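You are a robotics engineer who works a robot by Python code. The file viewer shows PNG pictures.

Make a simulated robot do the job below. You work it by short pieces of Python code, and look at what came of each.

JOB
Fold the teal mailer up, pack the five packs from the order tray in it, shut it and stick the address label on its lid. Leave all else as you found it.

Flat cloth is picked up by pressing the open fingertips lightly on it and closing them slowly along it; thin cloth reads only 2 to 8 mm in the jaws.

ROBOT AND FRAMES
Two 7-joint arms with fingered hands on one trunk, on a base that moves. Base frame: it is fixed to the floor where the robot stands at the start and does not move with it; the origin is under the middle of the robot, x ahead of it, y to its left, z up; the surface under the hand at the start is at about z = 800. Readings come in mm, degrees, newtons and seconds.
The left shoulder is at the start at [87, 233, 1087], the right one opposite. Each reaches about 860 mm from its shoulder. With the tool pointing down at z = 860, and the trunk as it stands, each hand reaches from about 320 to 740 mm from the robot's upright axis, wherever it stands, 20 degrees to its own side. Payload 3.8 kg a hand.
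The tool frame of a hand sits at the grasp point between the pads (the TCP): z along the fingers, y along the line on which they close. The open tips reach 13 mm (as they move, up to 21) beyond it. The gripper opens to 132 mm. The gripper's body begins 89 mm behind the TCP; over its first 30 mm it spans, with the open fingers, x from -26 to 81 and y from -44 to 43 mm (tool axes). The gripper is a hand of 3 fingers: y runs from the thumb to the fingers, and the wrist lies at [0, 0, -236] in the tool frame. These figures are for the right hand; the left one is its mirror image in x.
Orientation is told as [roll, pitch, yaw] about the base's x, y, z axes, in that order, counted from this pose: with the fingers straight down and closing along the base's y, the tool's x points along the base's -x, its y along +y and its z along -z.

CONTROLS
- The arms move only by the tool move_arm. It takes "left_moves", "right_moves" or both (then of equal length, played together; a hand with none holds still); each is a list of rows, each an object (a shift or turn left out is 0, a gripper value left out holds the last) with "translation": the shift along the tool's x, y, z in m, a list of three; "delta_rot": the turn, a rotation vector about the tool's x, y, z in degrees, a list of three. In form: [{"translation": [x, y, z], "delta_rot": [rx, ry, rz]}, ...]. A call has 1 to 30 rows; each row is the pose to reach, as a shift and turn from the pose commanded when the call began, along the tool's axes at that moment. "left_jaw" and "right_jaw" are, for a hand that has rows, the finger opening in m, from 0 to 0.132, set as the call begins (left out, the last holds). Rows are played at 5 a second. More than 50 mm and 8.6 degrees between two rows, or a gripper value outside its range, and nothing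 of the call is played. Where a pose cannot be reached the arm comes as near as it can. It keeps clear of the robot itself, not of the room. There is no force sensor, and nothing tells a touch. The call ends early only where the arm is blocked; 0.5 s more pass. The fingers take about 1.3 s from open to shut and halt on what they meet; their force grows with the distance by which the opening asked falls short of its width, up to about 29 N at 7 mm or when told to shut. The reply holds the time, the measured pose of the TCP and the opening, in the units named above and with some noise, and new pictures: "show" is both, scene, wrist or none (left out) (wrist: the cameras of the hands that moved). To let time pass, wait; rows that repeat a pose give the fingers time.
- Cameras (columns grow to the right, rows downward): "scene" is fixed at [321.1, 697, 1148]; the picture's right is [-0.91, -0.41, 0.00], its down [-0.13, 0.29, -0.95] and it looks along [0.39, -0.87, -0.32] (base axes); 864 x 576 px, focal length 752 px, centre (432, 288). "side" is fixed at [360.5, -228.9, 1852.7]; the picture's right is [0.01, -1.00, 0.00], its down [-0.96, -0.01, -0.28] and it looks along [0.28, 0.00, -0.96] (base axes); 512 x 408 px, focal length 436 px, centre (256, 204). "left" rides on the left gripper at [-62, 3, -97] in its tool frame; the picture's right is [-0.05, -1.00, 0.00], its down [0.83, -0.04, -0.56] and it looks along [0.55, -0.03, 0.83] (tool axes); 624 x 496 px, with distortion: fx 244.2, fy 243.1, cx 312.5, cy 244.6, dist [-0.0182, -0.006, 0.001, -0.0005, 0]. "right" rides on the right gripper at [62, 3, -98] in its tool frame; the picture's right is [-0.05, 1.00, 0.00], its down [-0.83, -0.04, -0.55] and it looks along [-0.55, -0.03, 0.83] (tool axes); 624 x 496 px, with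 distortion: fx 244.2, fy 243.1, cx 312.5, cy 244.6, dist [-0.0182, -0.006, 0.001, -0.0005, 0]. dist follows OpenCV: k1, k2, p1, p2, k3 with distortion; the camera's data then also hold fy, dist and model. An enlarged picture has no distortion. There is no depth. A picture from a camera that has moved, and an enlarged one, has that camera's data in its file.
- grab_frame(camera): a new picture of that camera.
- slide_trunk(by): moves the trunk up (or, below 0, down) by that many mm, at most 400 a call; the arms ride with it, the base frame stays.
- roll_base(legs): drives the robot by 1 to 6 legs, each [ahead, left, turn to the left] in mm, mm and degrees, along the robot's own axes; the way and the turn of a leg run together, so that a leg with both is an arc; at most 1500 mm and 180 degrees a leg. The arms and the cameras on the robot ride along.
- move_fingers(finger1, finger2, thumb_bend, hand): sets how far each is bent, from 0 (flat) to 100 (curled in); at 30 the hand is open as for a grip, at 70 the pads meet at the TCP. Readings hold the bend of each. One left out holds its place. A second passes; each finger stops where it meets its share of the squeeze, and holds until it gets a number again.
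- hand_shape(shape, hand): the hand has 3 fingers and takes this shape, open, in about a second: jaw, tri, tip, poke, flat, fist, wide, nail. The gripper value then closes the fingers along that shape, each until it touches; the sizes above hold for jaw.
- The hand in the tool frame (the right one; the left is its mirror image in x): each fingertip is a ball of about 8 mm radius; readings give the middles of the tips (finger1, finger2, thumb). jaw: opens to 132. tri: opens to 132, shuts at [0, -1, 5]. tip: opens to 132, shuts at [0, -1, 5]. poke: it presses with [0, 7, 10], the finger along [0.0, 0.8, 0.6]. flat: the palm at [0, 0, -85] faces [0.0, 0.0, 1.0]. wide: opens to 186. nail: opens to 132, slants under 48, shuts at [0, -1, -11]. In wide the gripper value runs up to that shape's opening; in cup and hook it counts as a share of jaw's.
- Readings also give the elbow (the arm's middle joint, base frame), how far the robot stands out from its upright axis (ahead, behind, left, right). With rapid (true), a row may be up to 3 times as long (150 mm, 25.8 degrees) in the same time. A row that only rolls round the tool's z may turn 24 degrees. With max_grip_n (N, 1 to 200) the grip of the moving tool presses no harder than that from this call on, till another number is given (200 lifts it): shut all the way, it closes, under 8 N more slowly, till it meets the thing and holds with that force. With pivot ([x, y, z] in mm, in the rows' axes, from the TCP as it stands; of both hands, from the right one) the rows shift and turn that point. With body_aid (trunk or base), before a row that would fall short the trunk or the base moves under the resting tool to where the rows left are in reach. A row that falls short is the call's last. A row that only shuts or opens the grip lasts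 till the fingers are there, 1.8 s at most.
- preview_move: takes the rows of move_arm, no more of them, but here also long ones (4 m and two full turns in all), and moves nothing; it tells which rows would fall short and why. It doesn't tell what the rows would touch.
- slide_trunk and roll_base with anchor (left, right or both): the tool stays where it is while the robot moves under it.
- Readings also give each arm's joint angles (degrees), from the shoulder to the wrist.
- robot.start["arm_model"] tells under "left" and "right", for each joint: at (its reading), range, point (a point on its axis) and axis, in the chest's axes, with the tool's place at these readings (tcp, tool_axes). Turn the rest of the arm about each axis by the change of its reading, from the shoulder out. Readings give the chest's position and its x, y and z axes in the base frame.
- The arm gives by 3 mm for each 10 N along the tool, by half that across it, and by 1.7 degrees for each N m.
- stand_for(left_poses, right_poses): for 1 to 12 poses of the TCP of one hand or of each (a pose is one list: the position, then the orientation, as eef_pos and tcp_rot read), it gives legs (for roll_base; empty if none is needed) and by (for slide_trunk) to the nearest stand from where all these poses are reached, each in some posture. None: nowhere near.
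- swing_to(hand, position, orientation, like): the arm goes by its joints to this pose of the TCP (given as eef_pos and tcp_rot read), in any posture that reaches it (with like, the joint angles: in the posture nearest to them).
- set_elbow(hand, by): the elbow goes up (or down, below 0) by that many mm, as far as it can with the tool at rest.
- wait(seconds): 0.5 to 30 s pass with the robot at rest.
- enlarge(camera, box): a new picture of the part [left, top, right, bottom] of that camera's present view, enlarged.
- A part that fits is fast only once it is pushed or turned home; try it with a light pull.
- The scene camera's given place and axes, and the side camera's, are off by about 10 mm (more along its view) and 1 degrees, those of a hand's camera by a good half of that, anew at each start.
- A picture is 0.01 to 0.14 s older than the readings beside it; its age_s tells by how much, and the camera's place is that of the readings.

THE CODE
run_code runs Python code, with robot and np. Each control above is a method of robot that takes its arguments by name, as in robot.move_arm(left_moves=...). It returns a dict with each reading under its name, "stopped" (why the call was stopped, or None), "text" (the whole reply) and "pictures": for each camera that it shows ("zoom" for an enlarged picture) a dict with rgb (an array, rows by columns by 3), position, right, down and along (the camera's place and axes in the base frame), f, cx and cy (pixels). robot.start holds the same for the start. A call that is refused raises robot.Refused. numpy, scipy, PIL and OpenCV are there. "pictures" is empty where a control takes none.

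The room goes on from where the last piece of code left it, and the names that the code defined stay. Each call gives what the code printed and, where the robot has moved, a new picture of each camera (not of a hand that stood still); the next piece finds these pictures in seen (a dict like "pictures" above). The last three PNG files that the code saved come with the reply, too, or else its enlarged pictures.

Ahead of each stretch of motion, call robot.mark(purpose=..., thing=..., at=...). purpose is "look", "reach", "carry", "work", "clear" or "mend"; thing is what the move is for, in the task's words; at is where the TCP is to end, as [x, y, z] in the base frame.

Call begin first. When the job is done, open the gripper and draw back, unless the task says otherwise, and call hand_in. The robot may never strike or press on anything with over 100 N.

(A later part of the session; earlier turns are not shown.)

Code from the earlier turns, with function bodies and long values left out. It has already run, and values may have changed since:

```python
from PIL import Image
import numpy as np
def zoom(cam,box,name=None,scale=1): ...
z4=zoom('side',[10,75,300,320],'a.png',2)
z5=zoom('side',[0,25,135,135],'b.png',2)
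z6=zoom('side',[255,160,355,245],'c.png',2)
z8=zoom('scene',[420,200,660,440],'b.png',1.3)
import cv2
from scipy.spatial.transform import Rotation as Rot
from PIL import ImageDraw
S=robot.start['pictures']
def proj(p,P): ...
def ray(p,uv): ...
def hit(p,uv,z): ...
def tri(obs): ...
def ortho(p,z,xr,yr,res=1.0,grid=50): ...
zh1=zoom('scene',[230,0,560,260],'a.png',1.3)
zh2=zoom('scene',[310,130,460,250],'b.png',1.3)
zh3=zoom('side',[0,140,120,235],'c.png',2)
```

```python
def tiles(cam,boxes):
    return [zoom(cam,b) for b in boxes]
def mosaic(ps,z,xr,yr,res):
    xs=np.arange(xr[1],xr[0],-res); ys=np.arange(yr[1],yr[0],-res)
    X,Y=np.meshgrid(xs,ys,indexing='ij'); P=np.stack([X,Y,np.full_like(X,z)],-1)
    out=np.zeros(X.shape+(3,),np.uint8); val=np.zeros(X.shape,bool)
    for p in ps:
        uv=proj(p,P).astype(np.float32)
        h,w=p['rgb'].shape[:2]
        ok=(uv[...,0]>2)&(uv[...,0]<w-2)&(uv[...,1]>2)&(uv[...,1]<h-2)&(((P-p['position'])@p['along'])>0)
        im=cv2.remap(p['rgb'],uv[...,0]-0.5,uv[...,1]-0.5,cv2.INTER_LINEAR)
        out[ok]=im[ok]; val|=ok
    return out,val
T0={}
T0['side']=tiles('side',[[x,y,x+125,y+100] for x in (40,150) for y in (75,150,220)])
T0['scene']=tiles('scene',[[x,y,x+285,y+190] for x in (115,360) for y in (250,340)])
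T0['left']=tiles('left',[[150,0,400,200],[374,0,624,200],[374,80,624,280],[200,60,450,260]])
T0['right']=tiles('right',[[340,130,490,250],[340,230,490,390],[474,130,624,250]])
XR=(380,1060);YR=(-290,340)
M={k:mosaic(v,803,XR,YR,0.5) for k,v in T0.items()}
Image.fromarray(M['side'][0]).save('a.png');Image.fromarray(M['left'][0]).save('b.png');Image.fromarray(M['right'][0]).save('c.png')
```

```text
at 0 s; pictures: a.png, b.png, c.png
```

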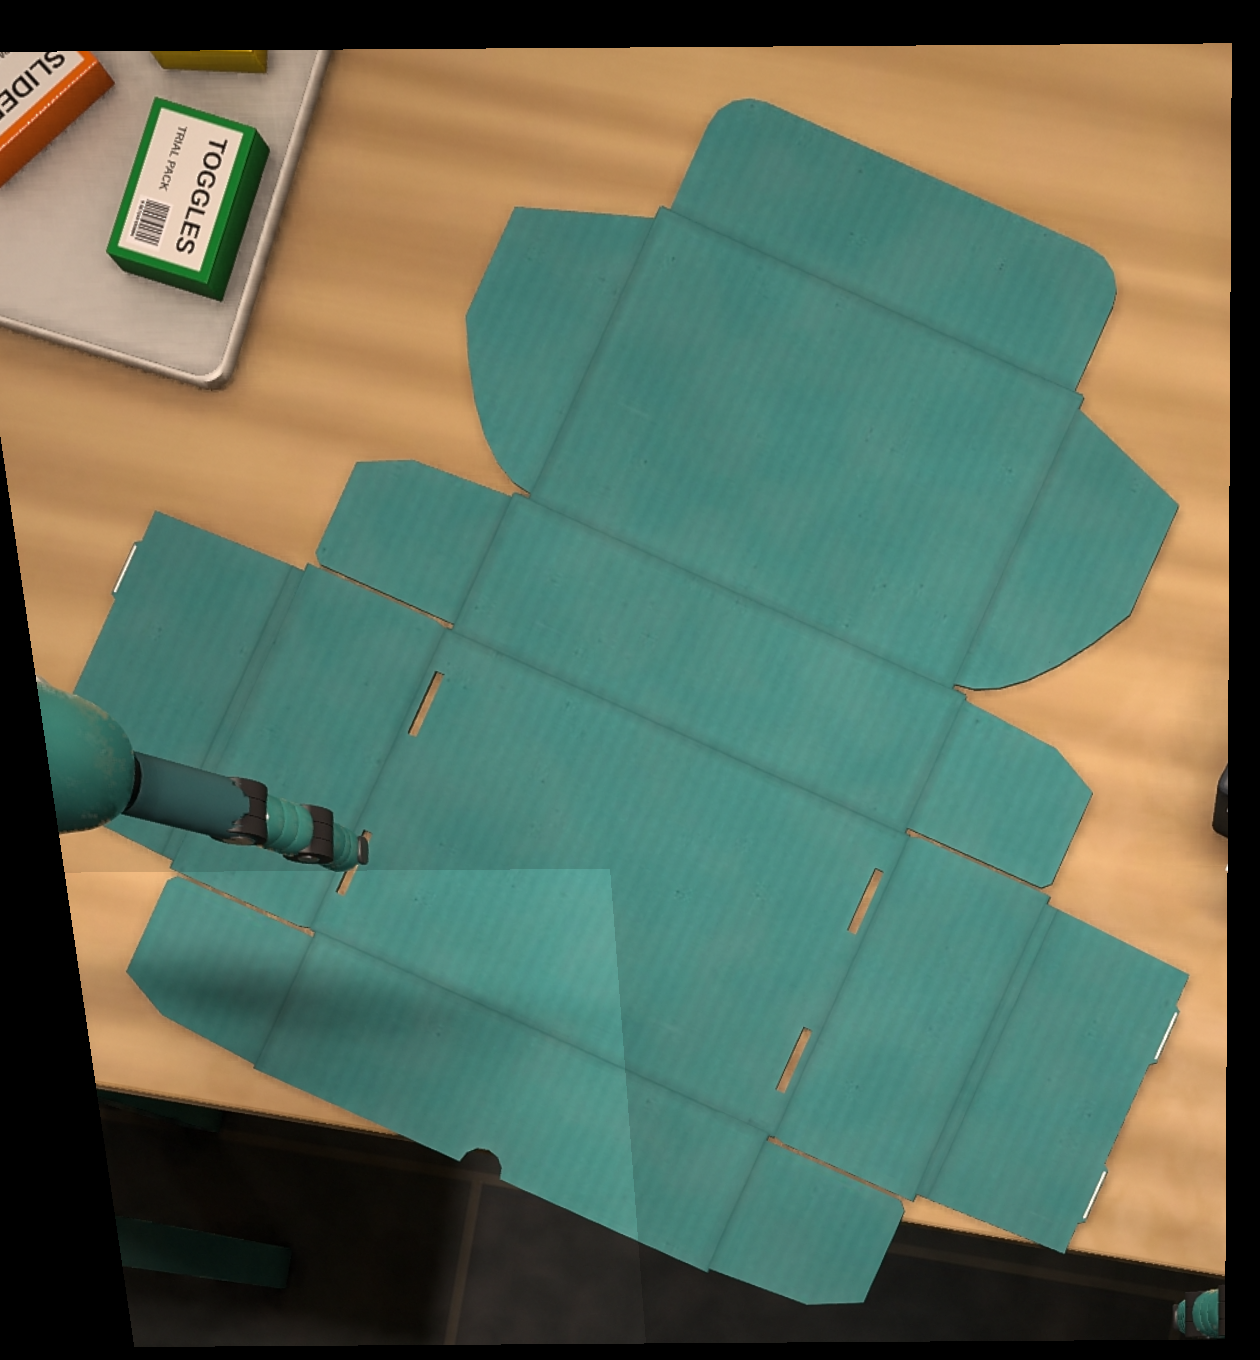

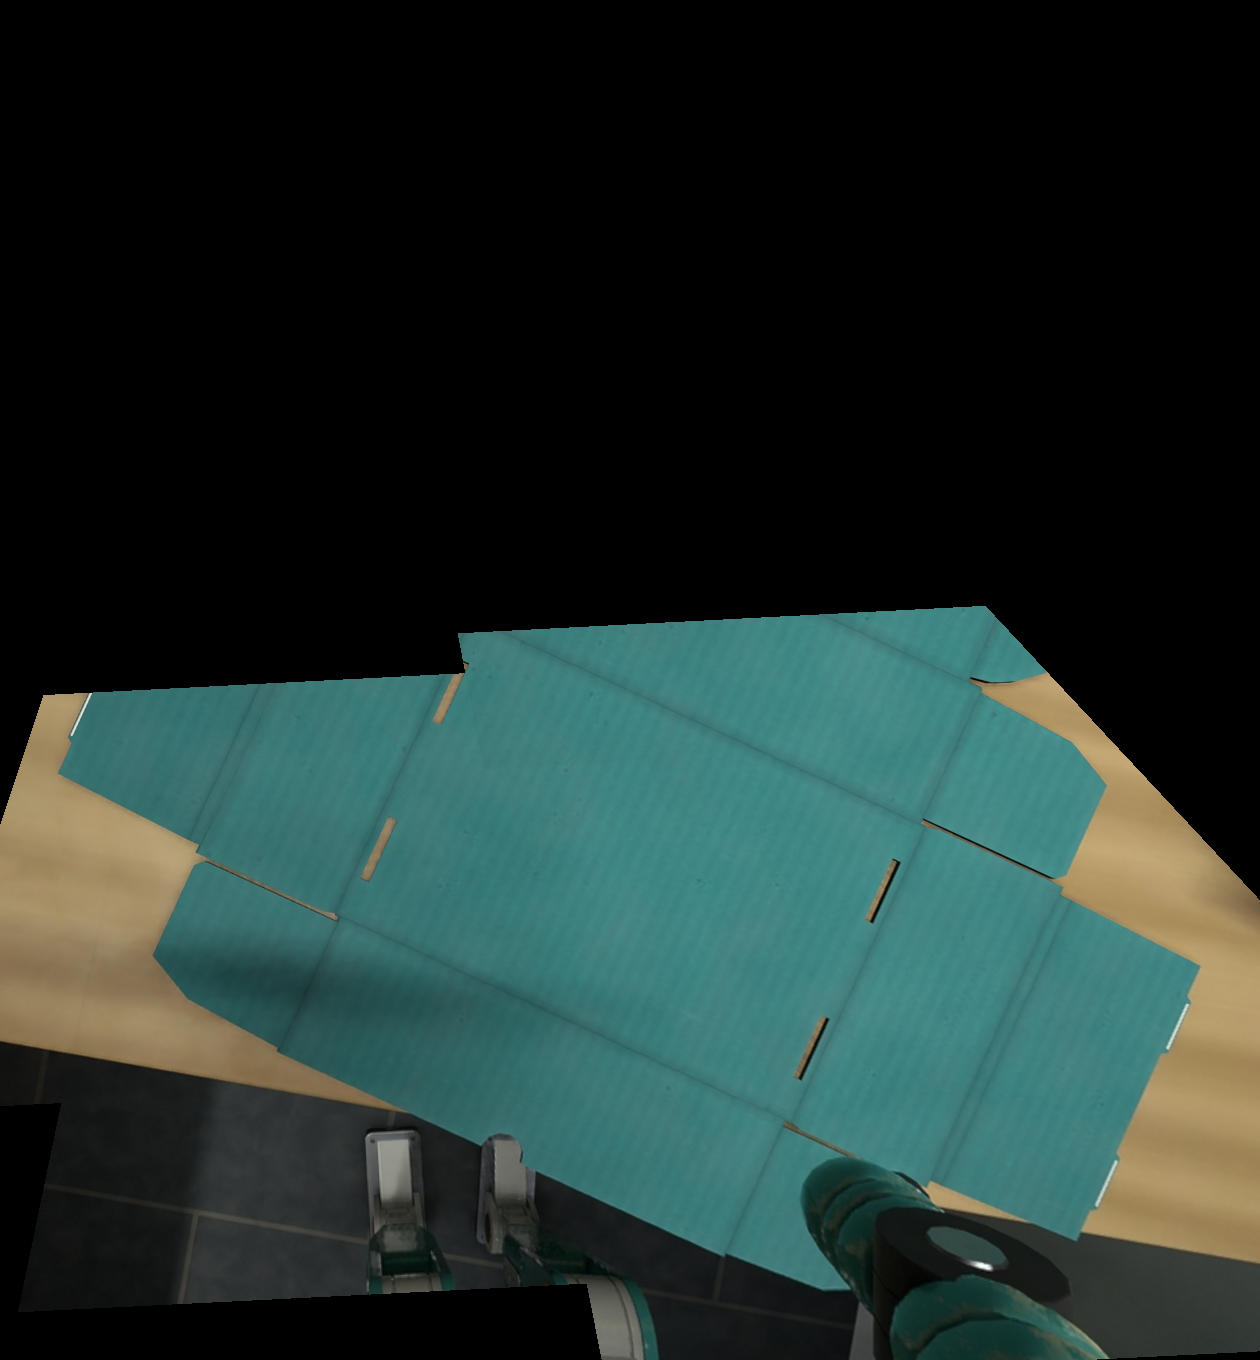

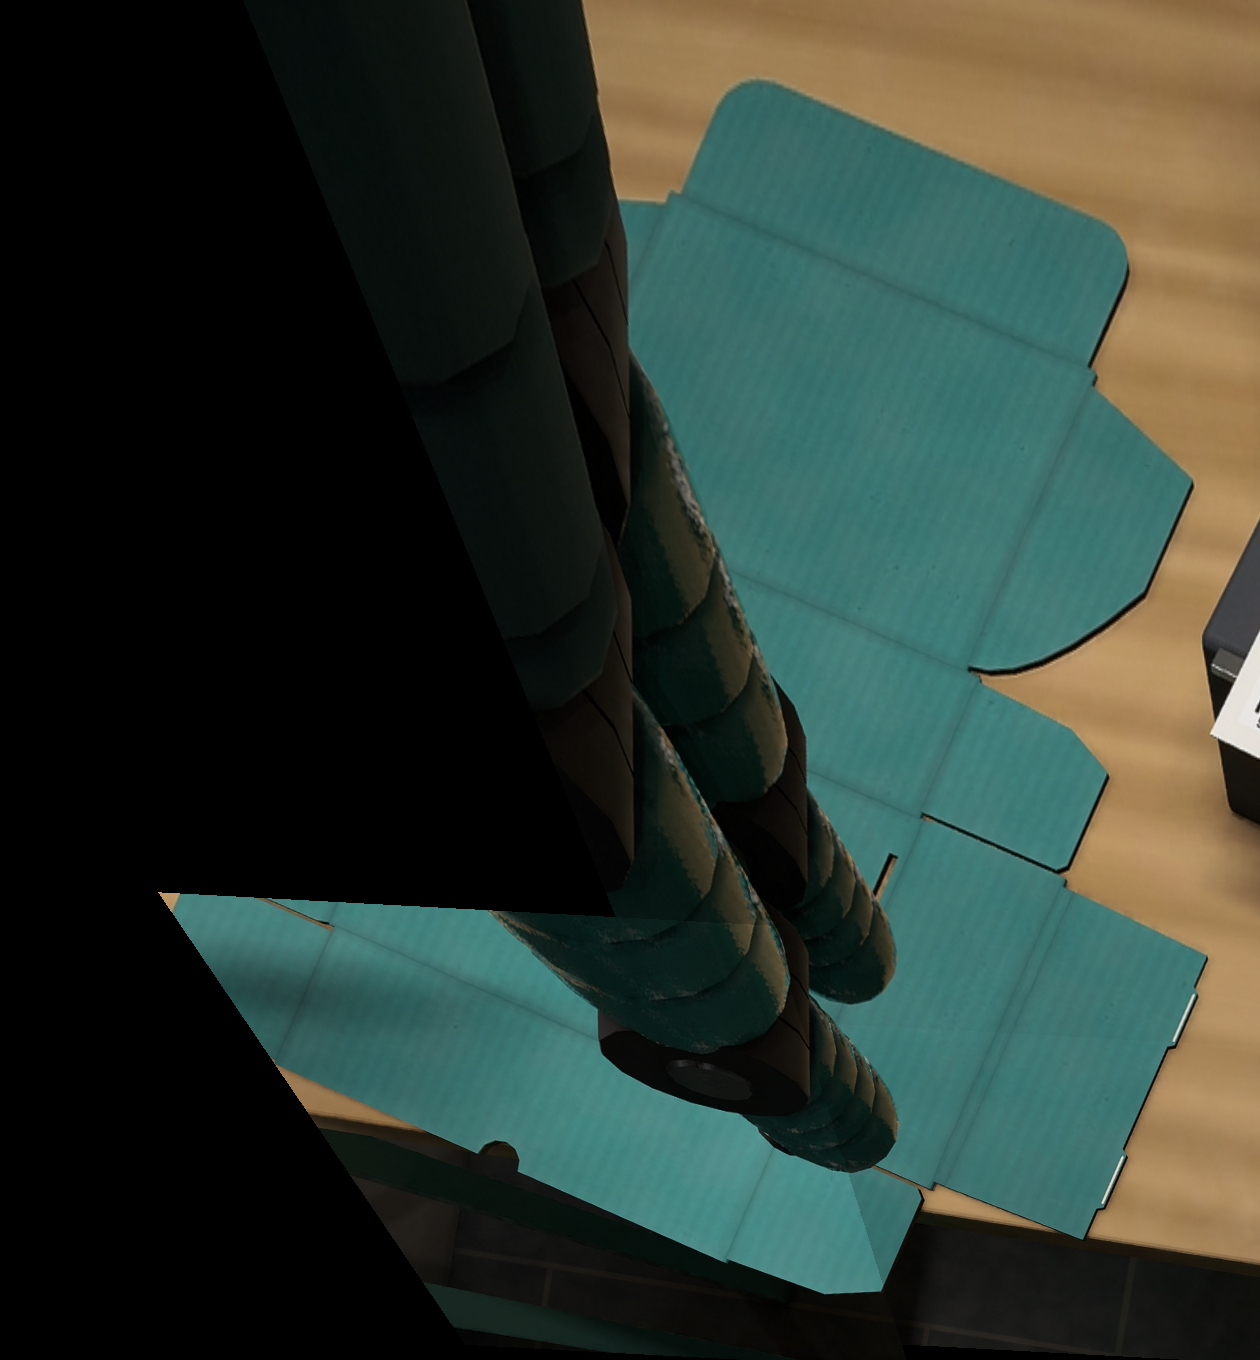

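```python
Image.fromarray(M['scene'][0]).save('a.png')
R0=np.diag([-1.,1,-1])
def rpy2R(r): return Rot.from_euler('xyz',r,degrees=True).as_matrix()@R0
def R2rpy(R): return Rot.from_matrix(R@R0.T).as_euler('xyz',degrees=True)
def tips(r,h):
    R=rpy2R(r[h+'_tcp_rot']); return np.array(r[h+'_eef_pos'])+np.array(r[h+'_fingertips'])@R.T
def overlay(p,pts,rad=8,scale=1,col=(255,0,0),im=None):
    if im is None:
        im=Image.fromarray(p['rgb'])
        if scale!=1: im=im.resize((int(im.width*scale),int(im.height*scale)),Image.LANCZOS)
    d=ImageDraw.Draw(im)
    for P in pts:
        uv=proj(p,P)*scale; z=(np.asarray(P)-p['position'])@p['along']; r=rad*p['f']/z*scale
        if z>0: d.ellipse([uv[0]-r,uv[1]-r,uv[0]+r,uv[1]+r],outline=col)
    return im
st=robot.start
zs=zoom('side',[245,290,325,354])
zs2=zoom('scene',[650,50,780,150])
tl=tips(st,'left');tr=tips(st,'right')
a=overlay(zh2,tl); b=overlay(zs2,tr); c=overlay(zh3,tl); d=overlay(zs,tr)
im=Image.new('RGB',(1728,576));im.paste(a,(0,0));im.paste(b,(864,0));im.save('b.png')
im=Image.new('RGB',(1024,408));im.paste(c,(0,0));im.paste(d,(512,0));im.resize((2048,816),Image.LANCZOS).save('c.png')
print(proj(zh2,tl),proj(zs2,tr),proj(zh3,tl),proj(zs,tr))
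```

```text
[[243.32706771 479.29409999]
 [379.213489   491.77756177]
 [701.68435562 302.66633488]] [[469.60420859 398.70560874]
 [348.28978043 395.31140426]
 [465.68093302 330.47097962]] [[112.63235171 288.6996758 ]
 [103.96038995 337.19690156]
 [426.39764293 314.87983321]] [[164.16108537 211.22209842]
 [161.34669901 124.82313822]
 [701.77934945 172.3818466 ]]
at 0 s; pictures: a.png, b.png
```

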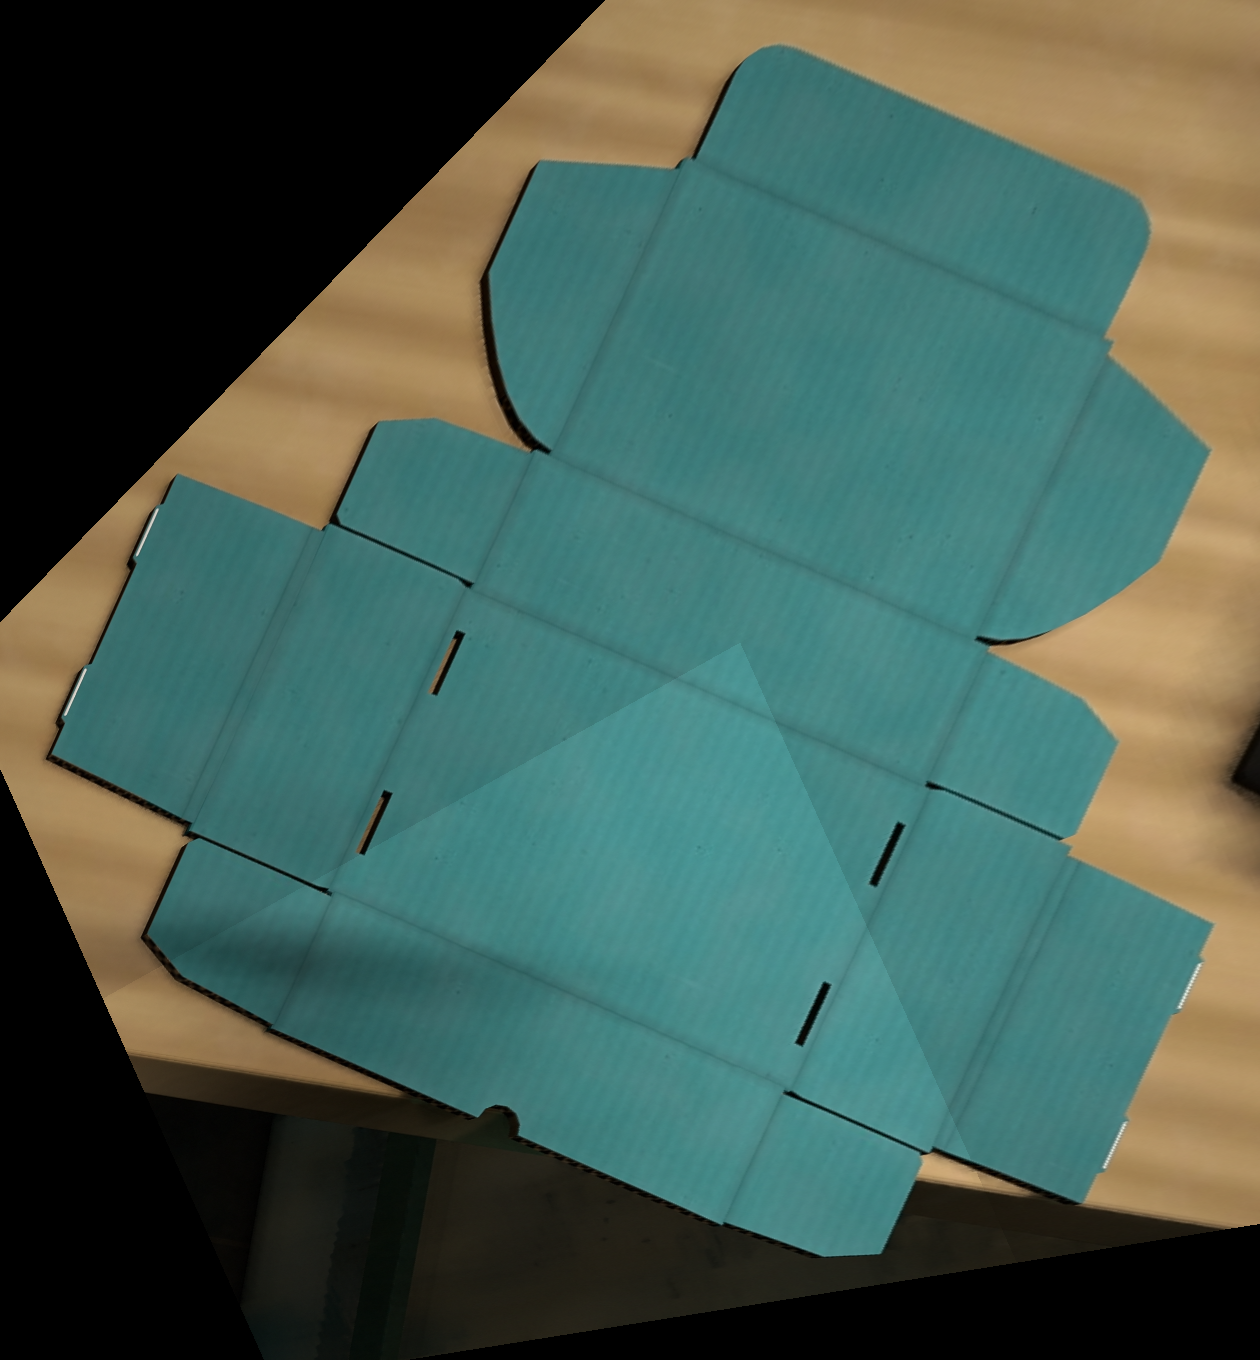

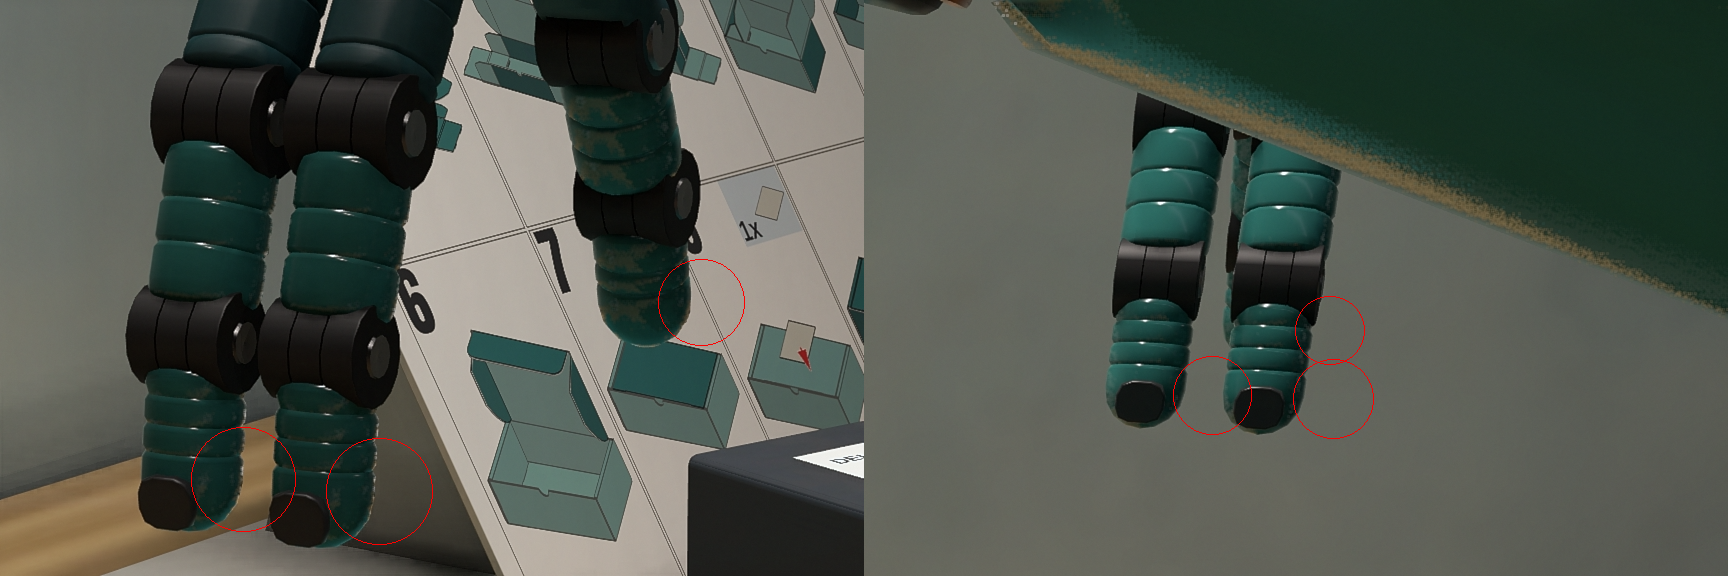

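```python
im=Image.new('RGB',(1024,408));im.paste(c,(0,0));im.paste(d,(512,0));im.resize((1536,612),Image.LANCZOS).save('a.png')
zl1=zoom('left',[100,170,225,270]);zl2=zoom('left',[415,205,540,305])
zr1=zoom('right',[80,210,205,310]);zr2=zoom('right',[410,180,535,280])
im=Image.new('RGB',(1248,496));im.paste(overlay(zl1,tl),(0,0));im.paste(overlay(zl2,tl),(624,0));im.save('b.png')
im=Image.new('RGB',(1248,496));im.paste(overlay(zr1,tr),(0,0));im.paste(overlay(zr2,tr),(624,0));im.save('c.png')
print(proj(zl1,tl),proj(zl2,tl),proj(zr1,tr),proj(zr2,tr))
```

```text
[[ 254.38881735  199.51103289]
 [ 322.70257461  405.72011275]
 [1755.47716998  377.4765836 ]] [[-1278.79149944    27.52427433]
 [-1211.03973306   232.03695178]
 [  209.94797945   204.02577123]] [[1912.73139998   -6.31523089]
 [1850.73800978  191.38606599]
 [ 428.88030876  170.03924541]] [[  301.91127926   142.04564854]
 [  240.00788032   339.45995694]
 [-1179.78581414   318.14412397]]
at 0 s; pictures: a.png, b.png, c.png
```

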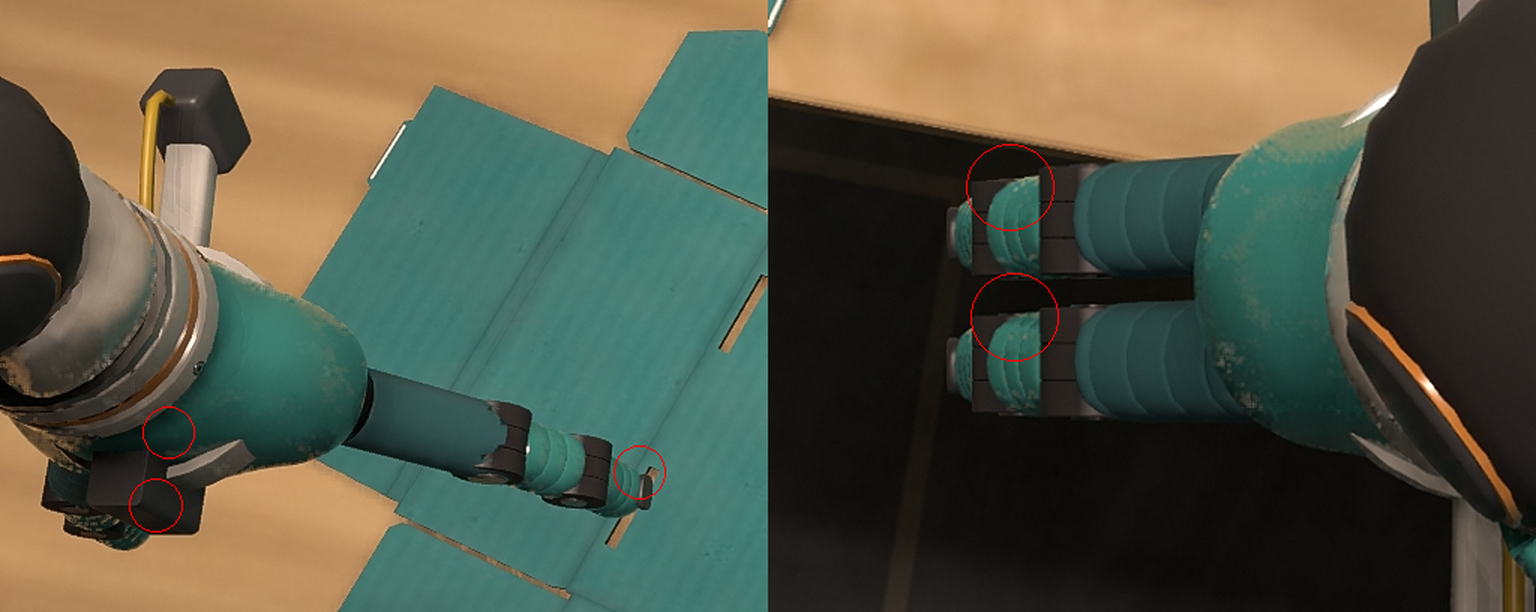

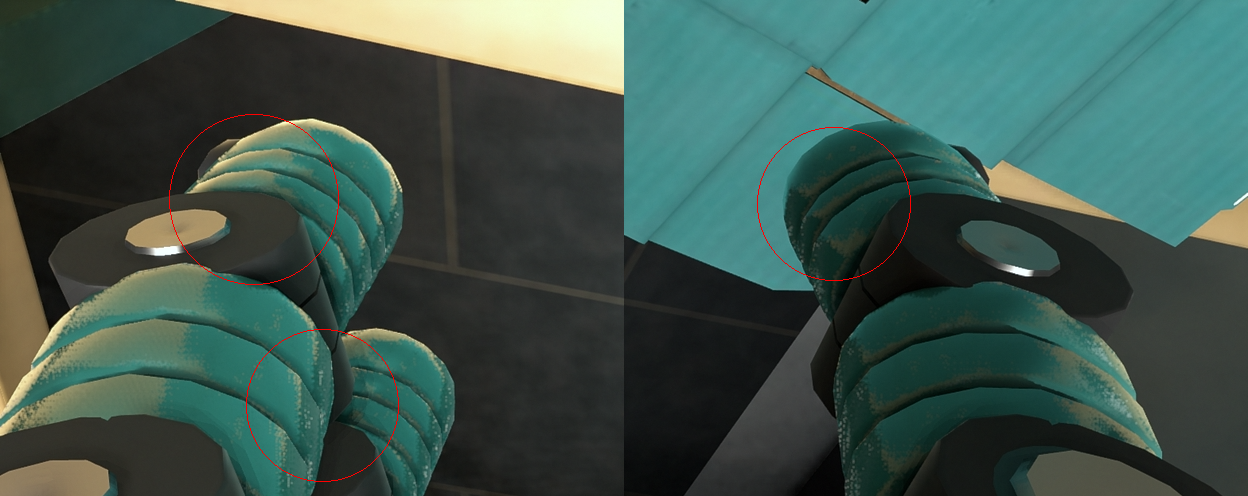

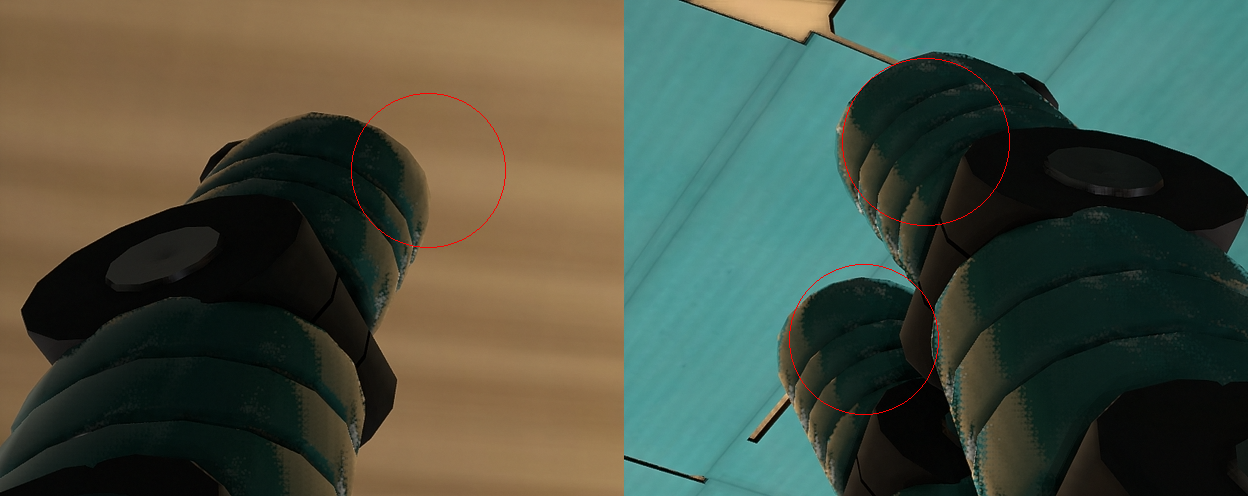

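```python
from scipy.optimize import least_squares
F={'side':dict(LIb=(156,511),LBe=(357,462),LW=(515,207),LidL=(660,207),LidR=(1084,397),RW=(1179,506),RBe=(1092,794),RIb=(1189,975),RIf=(1064,1253),RFe=(864,1302),LFe=(127,971),FWL=(254,1068),sLB=(426,704),sRB=(865,901),sRF=(794,1060)),
'left':dict(LIf=(58,773),LFe=(153,954),FWL=(277,1051),RBe=(1106,785),RIb=(1200,966),RIf=(1077,1241),sLF=(378,849),sRB=(883,890),sRF=(812,1048)),
'right':dict(LidL=(670,191),LidR=(1096,373),RW=(1193,484),RBe=(1108,775),RIb=(1207,957),RIf=(1083,1238),RFe=(882,1291)),
'scene':dict(LIb=(179,475),LIf=(53,755),LBe=(379,422),LW=(541,160),LidL=(686,158),LidR=(1113,342),RW=(1211,450),RBe=(1118,742),RIb=(1214,924),RIf=(1085,1201),RFe=(883,1253),LFe=(148,933),FWL=(271,1025),sLB=(448,663),sLF=(375,823),sRB=(887,854),sRF=(813,1014))}
def camR(p): return np.stack([p['right'],p['down'],p['along']],1).astype(float)
def normuv(p,P):
    d=(np.asarray(P,float)-p['position'])@camR(p); return d[:2]/d[2]
def pix2n(p,uv):
    o,d=ray(p,uv); d=d@camR(p); return d[:2]/d[2]
OBS=[] # (cam, pos, R, n, point(name or array), sigma mm)
for c,fs in F.items():
    p=T0[c][0]
    for k,(u,v) in fs.items():
        OBS.append((c,np.array(p['position']),camR(p),normuv(p,[1060-v*.5,340-u*.5,803]),k,0.6))
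def addtip(c,p,uv,P,s=1.0): OBS.append((c,np.array(p['position']),camR(p),pix2n(p,uv),np.array(P),s))
addtip('left',zl1,(305,207),tl[0]);addtip('left',zl1,(369,406),tl[1]);addtip('left',zl2,(250,199),tl[2])
addtip('right',zr1,(336,191),tr[2]);addtip('right',zr2,(311,137),tr[0]);addtip('right',zr2,(238,353),tr[1])
for uv,P in zip([(191,481),(322,495),(644,302)],tl): addtip('scene',zh2,uv,P)
addtip('scene',zs2,(400,395),tr[0]);addtip('scene',zs2,(282,389),tr[1])
addtip('side',zh3,(412,327),tl[2]);addtip('side',zs,(152,243),tr[0]);addtip('side',zs,(152,153),tr[1])
CAMS=['side','scene','left','right']
names=sorted({o[4] for o in OBS if isinstance(o[4],str)})
def solveBA():
    global CAL,PTS,ZT
    names=sorted({o[4] for o in OBS if isinstance(o[4],str)})
    def unpack(x):
        return {c:x[6*i:6*i+6] for i,c in enumerate(CAMS)},x[24],{n:np.array([x[25+2*i],x[26+2*i],x[24]]) for i,n in enumerate(names)}
    def res(x):
        cal,z,pts=unpack(x);r=[]
        for c,pos,R,n,k,s in OBS:
            P=pts[k] if isinstance(k,str) else k
            R2=R@Rot.from_rotvec(np.radians(cal[c][3:])).as_matrix(); d=(P-pos-R@cal[c][:3])@R2
            r+=list((d[:2]/d[2]-n)*d[2]/s)
        for c in CAMS:
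            s=1 if c in('side','scene') else .55
            r+=list(cal[c][:3]/(8*s))+list(cal[c][3:]/(0.7*s))
        r.append((z-803)/5)
        return np.array(r)
    x0=np.zeros(25+2*len(names));x0[24]=803;x0[25::2]=650
    sol=least_squares(res,x0)
    CAL,ZT,PTS=unpack(sol.x)
    cov=np.linalg.inv(sol.jac.T@sol.jac)
    print('z',ZT,np.sqrt(cov[24,24]),'rms',np.sqrt(np.mean(sol.fun**2)),'sd pt',np.sqrt(np.diag(cov))[25:27])
    for c in CAMS: print(c,CAL[c].round(2))
    return sol
np.set_printoptions(suppress=True,precision=2,linewidth=160)
sol=solveBA()
for n in PTS: print(n,PTS[n].round(1))
print(sol.fun[2*48:2*62].round(1))
def fix(p,c):
    q=dict(p);R=camR(p);R2=R@Rot.from_rotvec(np.radians(CAL[c][3:])).as_matrix()
    q['position']=np.array(p['position'])+R@CAL[c][:3];q['right'],q['down'],q['along']=R2.T
    return q
```

```text
z 802.0576564949281 0.686413783948422 rms 0.4817937491409392 sd pt [0.69 0.71]
side [-2.95 -0.83  6.88  0.4   0.43 -0.17]
scene [  7.59  -5.62 -11.38  -0.61   0.23  -0.11]
left [-5.91  0.03 -0.01  0.22  0.53 -0.36]
right [ 4.38 -1.51  7.27 -0.09  0.07  0.47]
FWL [535.1 205.  802.1]
LBe [836.5 154.5 802.1]
LFe [582.7 267.6 802.1]
LIb [811.6 253.9 802.1]
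LIf [672.8 316.  802.1]
LW [964.3  76.3 802.1]
LidL [964.6   4.3 802.1]
LidR [ 870.8 -206.8  802.1]
RBe [ 672.4 -211.3  802.1]
RFe [418.6 -98.3 802.1]
RIb [ 581.8 -259.6  802.1]
RIf [ 443.6 -197.7  802.1]
RW [ 816.2 -254.3  802.1]
sLB [715.9 119.8 802.1]
sLF [636.4 155.3 802.1]
sRB [618.4 -98.6 802.1]
sRF [538.9 -63.3 802.1]
[-0.2 -0.8 -0.5 -0.   0.2  1.5  0.1 -0.1 -0.7  0.1  0.1 -0.5 -0.3  0.1 -0.1 -0.   0.7 -0.2 -0.6  0.  -0.8  0.4 -0.3  0.6  0.2 -0.2 -0.5  0.5]
at 0 s; pictures: none, as the robot has not moved
```

```python
C0=np.mean([PTS[k] for k in('sLB','sLF','sRB','sRF')],0)
yv=(PTS['sLB']+PTS['sLF']+PTS['LIb']*2+PTS['LIf']*2-PTS['sRB']-PTS['sRF']-2*PTS['RIb']-2*PTS['RIf'])
yaw0=np.degrees(np.arctan2(-yv[0],yv[1]));print(C0,yaw0)
def Rz(a): return Rot.from_euler('z',a,degrees=True).as_matrix()
def Ry(a): return Rot.from_euler('y',a,degrees=True).as_matrix()
def Rx(a): return Rot.from_euler('x',a,degrees=True).as_matrix()
def orthoB(ps,C,yaw,z,xr,yr,res,grid=20,lab=True):
    xs=np.arange(xr[1],xr[0],-res); ys=np.arange(yr[1],yr[0],-res)
    X,Y=np.meshgrid(xs,ys,indexing='ij'); P=np.stack([X,Y,np.zeros_like(X)],-1)@Rz(yaw).T+np.array([C[0],C[1],z])
    out=np.zeros(X.shape+(3,),np.uint8)
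    for p in ps:
        uv=proj(p,P).astype(np.float32); h,w=p['rgb'].shape[:2]
        ok=(uv[...,0]>1)&(uv[...,0]<w-1)&(uv[...,1]>1)&(uv[...,1]<h-1)&(((P-p['position'])@p['along'])>0)
        im=cv2.remap(p['rgb'],uv[...,0]-0.5,uv[...,1]-0.5,cv2.INTER_LINEAR); out[ok]=im[ok]
    im=Image.fromarray(out);d=ImageDraw.Draw(im)
    if grid:
        gx=range(int(np.ceil(xr[0]/grid))*grid,int(xr[1]),grid);gy=range(int(np.ceil(yr[0]/grid))*grid,int(yr[1]),grid)
        for x in gx:
            for y in gy:
                u=(yr[1]-y)/res;v=(xr[1]-x)/res
                d.line([u-1,v,u+1,v],fill=(255,0,0));d.line([u,v-1,u,v+1],fill=(255,0,0))
            d.text((2,(xr[1]-x)/res-5),str(x),fill=(255,255,0))
        for y in gy: d.text(((yr[1]-y)/res-10,2),str(y),fill=(255,255,0))
    return im
orthoB([fix(p,'scene') for p in T0['scene']],C0,yaw0,ZT,(-200,420),(-300,300),0.5).save('a.png')
orthoB([fix(p,'side') for p in T0['side']],C0,yaw0,ZT,(-180,180),(-300,-60),0.3,grid=10).save('b.png')
for n in PTS: print(n,((PTS[n]-C0)@Rz(yaw0)).round(1))
```

```text
[627.41  28.29 802.06] -24.070680151640495
FWL [-156.4  123.7    0. ]
LBe [139.5 200.6   0. ]
LFe [-138.4  200.2    0. ]
LIb [ 76.1 281.2   0. ]
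LIf [-75.9 281.2   0. ]
LW [288.  181.2   0. ]
LidL [317.7 115.7   0. ]
LidR [ 318.1 -115.4    0. ]
RBe [ 138.8 -200.4    0. ]
RFe [-139.1 -200.7    0. ]
RIb [  75.8 -281.4    0. ]
RIf [ -75.7 -281.3    0. ]
RW [ 287.6 -181.     0. ]
sLB [ 43.5 119.6   0. ]
sLF [-43.6 119.6   0. ]
sRB [  43.5 -119.5    0. ]
sRF [ -43.4 -119.8    0. ]
at 0 s; pictures: a.png, b.png
```

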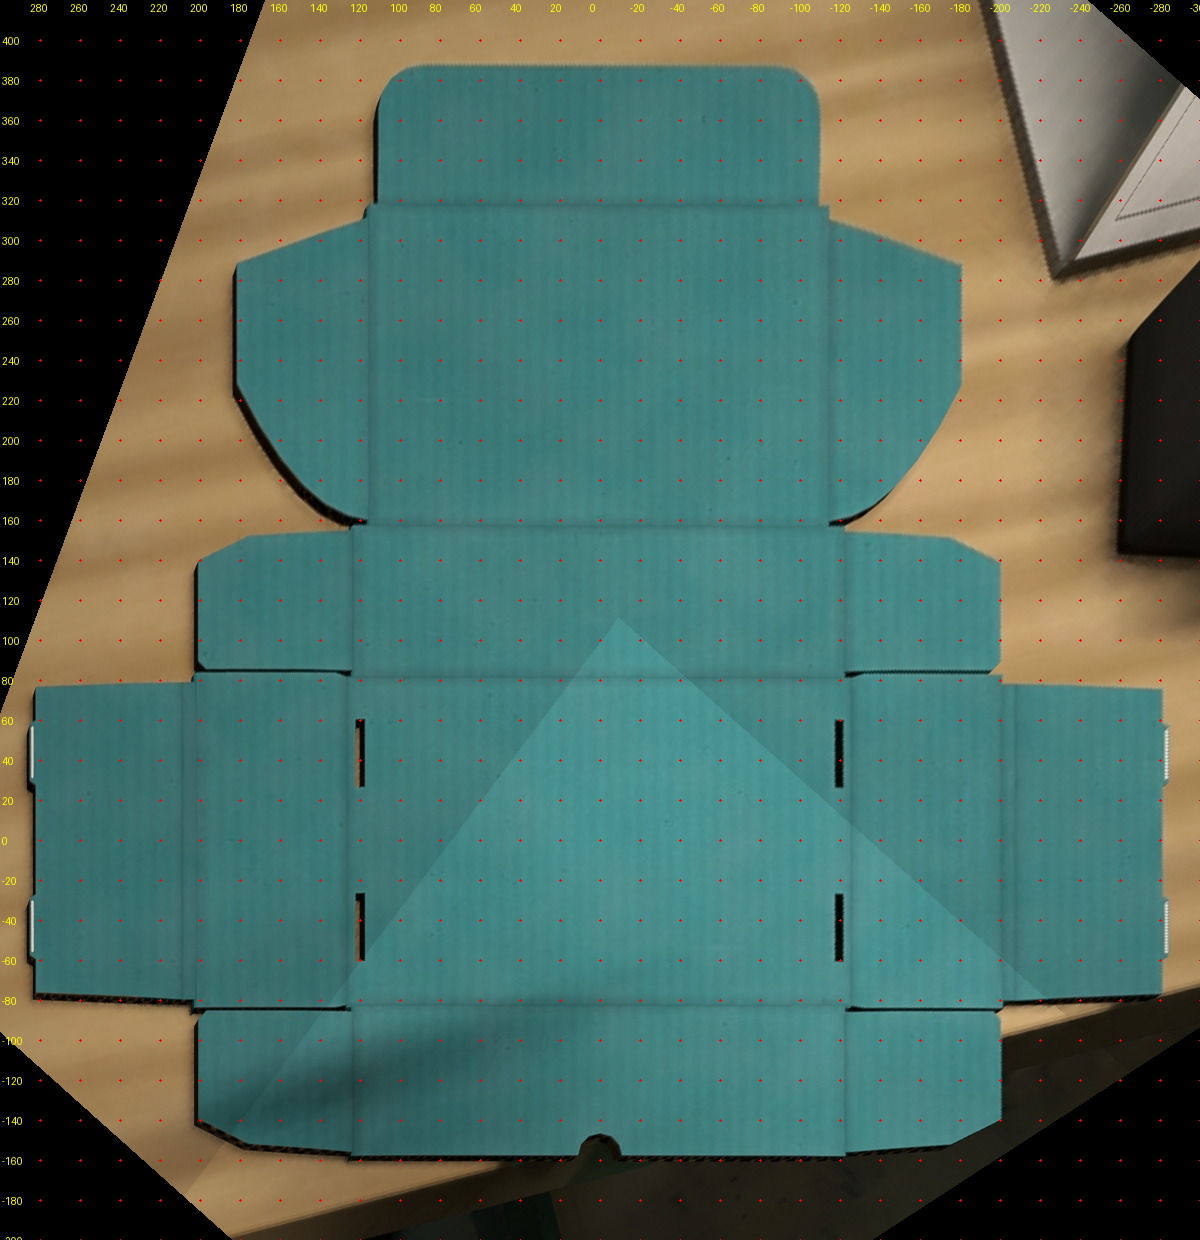

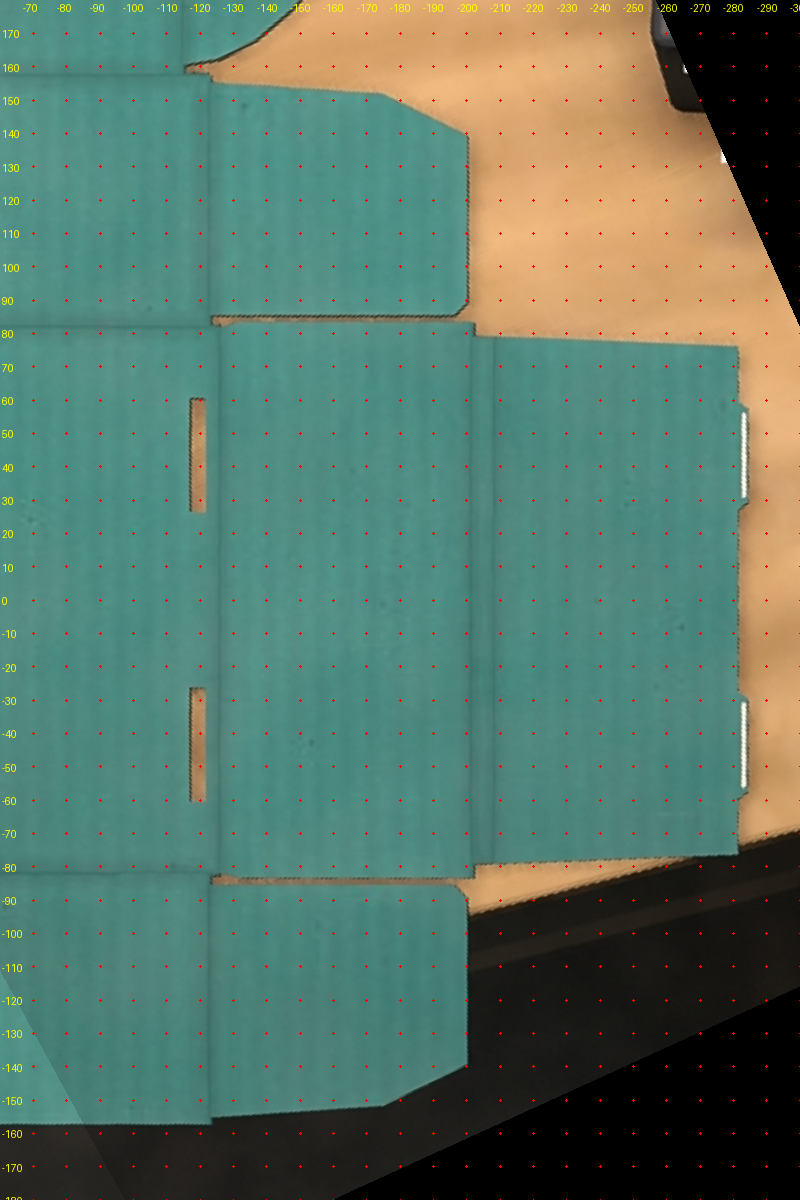

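```python
import time
RL=rpy2R(st['left_tcp_rot']);PL=np.array(st['left_eef_pos'])
def hitplane(p,uv,P0,n):
    o,d=ray(p,uv);return o+d*((P0-o)@n)/(d@n)
q=fix(zh2,'scene');q1=fix(zh1,'scene')
for nm,pp,uv,x in [('f2 PIP',q,(538,173),23),('f2 DIP',q,(491,463),22),('f1 DIP',q,(318,446),-2),('th PIP',q,(859,57),11),('th DIP',q,(888,258),10),('f2 base',q1,(545,272),12),('nail end',q,(388,708),12),('nail top',q,(388,642),12)]:
    print(nm,(hitplane(pp,np.array(uv)/1.3,PL+RL@[x,0,0],RL[:,0])-PL)@RL)
# printer
s6=fix(z6,'side');s8=fix(z8,'scene')
def t2(a,b): 
    X,e=tri([(s6,np.array(a)/2),(s8,np.array(b)/1.3)]);return X,np.round(e,1)
LAB={}
for nm,a,b in [('lab BL',(427,190),(313,78)),('lab BR',(710,326),(427,56)),('lab FR',(507,735),(596,102)),('lab FL',(219,590),(481,130)),('pr BL',(399,68),(246,79)),('pr FL',(203,438),(397,127)),('pr FR',(642,655),(574,84))]:
    X,e=t2(a,b);LAB[nm]=X;print(nm,X,e,(X-C0)@Rz(yaw0))
s5=fix(z5,'side')
for nm,uv in [('trayFR',(620,785)),('trayBR',(872,228)),('trayBL',(150,32))]:
    X=hit(s5,np.array(uv)/2,812);print(nm,X,(X-C0)@Rz(yaw0))
ss=fix(S['side'],'side')
for nm,uv in [('edge1',(0,255)),('edge2',(507,346)),('back1',(0,22)),('back2',(300,59)),('cardFL',(284,161)),('cardFR',(449,188))]:
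    X=hit(ss,uv,799);print(nm,X,(X-C0)@Rz(yaw0))
zt=zoom('scene',[0,330,120,450],'a.png')
zc=zoom('side',[410,135,470,190],'b.png',2)
```

```text
f2 PIP [ 23.    62.56 -49.34]
f2 DIP [ 22.    73.69 -17.43]
f1 DIP [ -2.    71.97 -16.86]
th PIP [ 11.   -56.38 -46.99]
th DIP [ 10.   -69.16 -16.86]
f2 base [ 12.    26.81 -90.62]
nail end [12.   81.82 11.05]
nail top [12.   81.35  3.2 ]
lab BL [ 717.87 -325.98  875.68] [0.2 0.2] [ 227.09 -286.57   73.62]
lab BR [ 683.54 -394.59  874.83] [0.2 0.2] [ 223.73 -363.21   72.78]
lab FR [ 581.41 -342.39  874.66] [0.2 0.2] [ 109.19 -357.21   72.61]
lab FL [ 615.97 -274.31  874.43] [0.1 0.1] [ 112.97 -280.95   72.37]
pr BL [ 750.81 -319.93  873.17] [0.4 0.4] [ 254.7  -267.61   71.12]
pr FL [ 654.59 -270.7   872.29] [0.1 0.1] [ 146.76 -261.91   70.24]
pr FR [ 601.4  -375.3   873.52] [0.1 0.1] [ 140.87 -379.1    71.46]
trayFR [870.72 217.87 812.  ] [144.83 272.33   9.94]
trayBR [1098.93  152.41  812.  ] [379.9  305.64   9.94]
trayBL [1181.42  432.98  812.  ] [340.78 595.46   9.94]
edge1 [545.8  384.07 799.  ] [-219.62  291.56   -3.06]
edge2 [ 346.19 -809.88  799.  ] [  85.09 -879.99   -3.06]
back1 [1215.67  502.73  799.  ] [343.6  673.11  -3.06]
back2 [1104.43 -351.41  799.  ] [ 590.4  -152.13   -3.06]
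cardFL [ 797.37 -303.4   799.  ] [ 290.47 -233.53   -3.06]
cardFR [ 727.98 -722.71  799.  ] [ 398.14 -644.68   -3.06]
at 0 s; pictures: a.png, b.png
```

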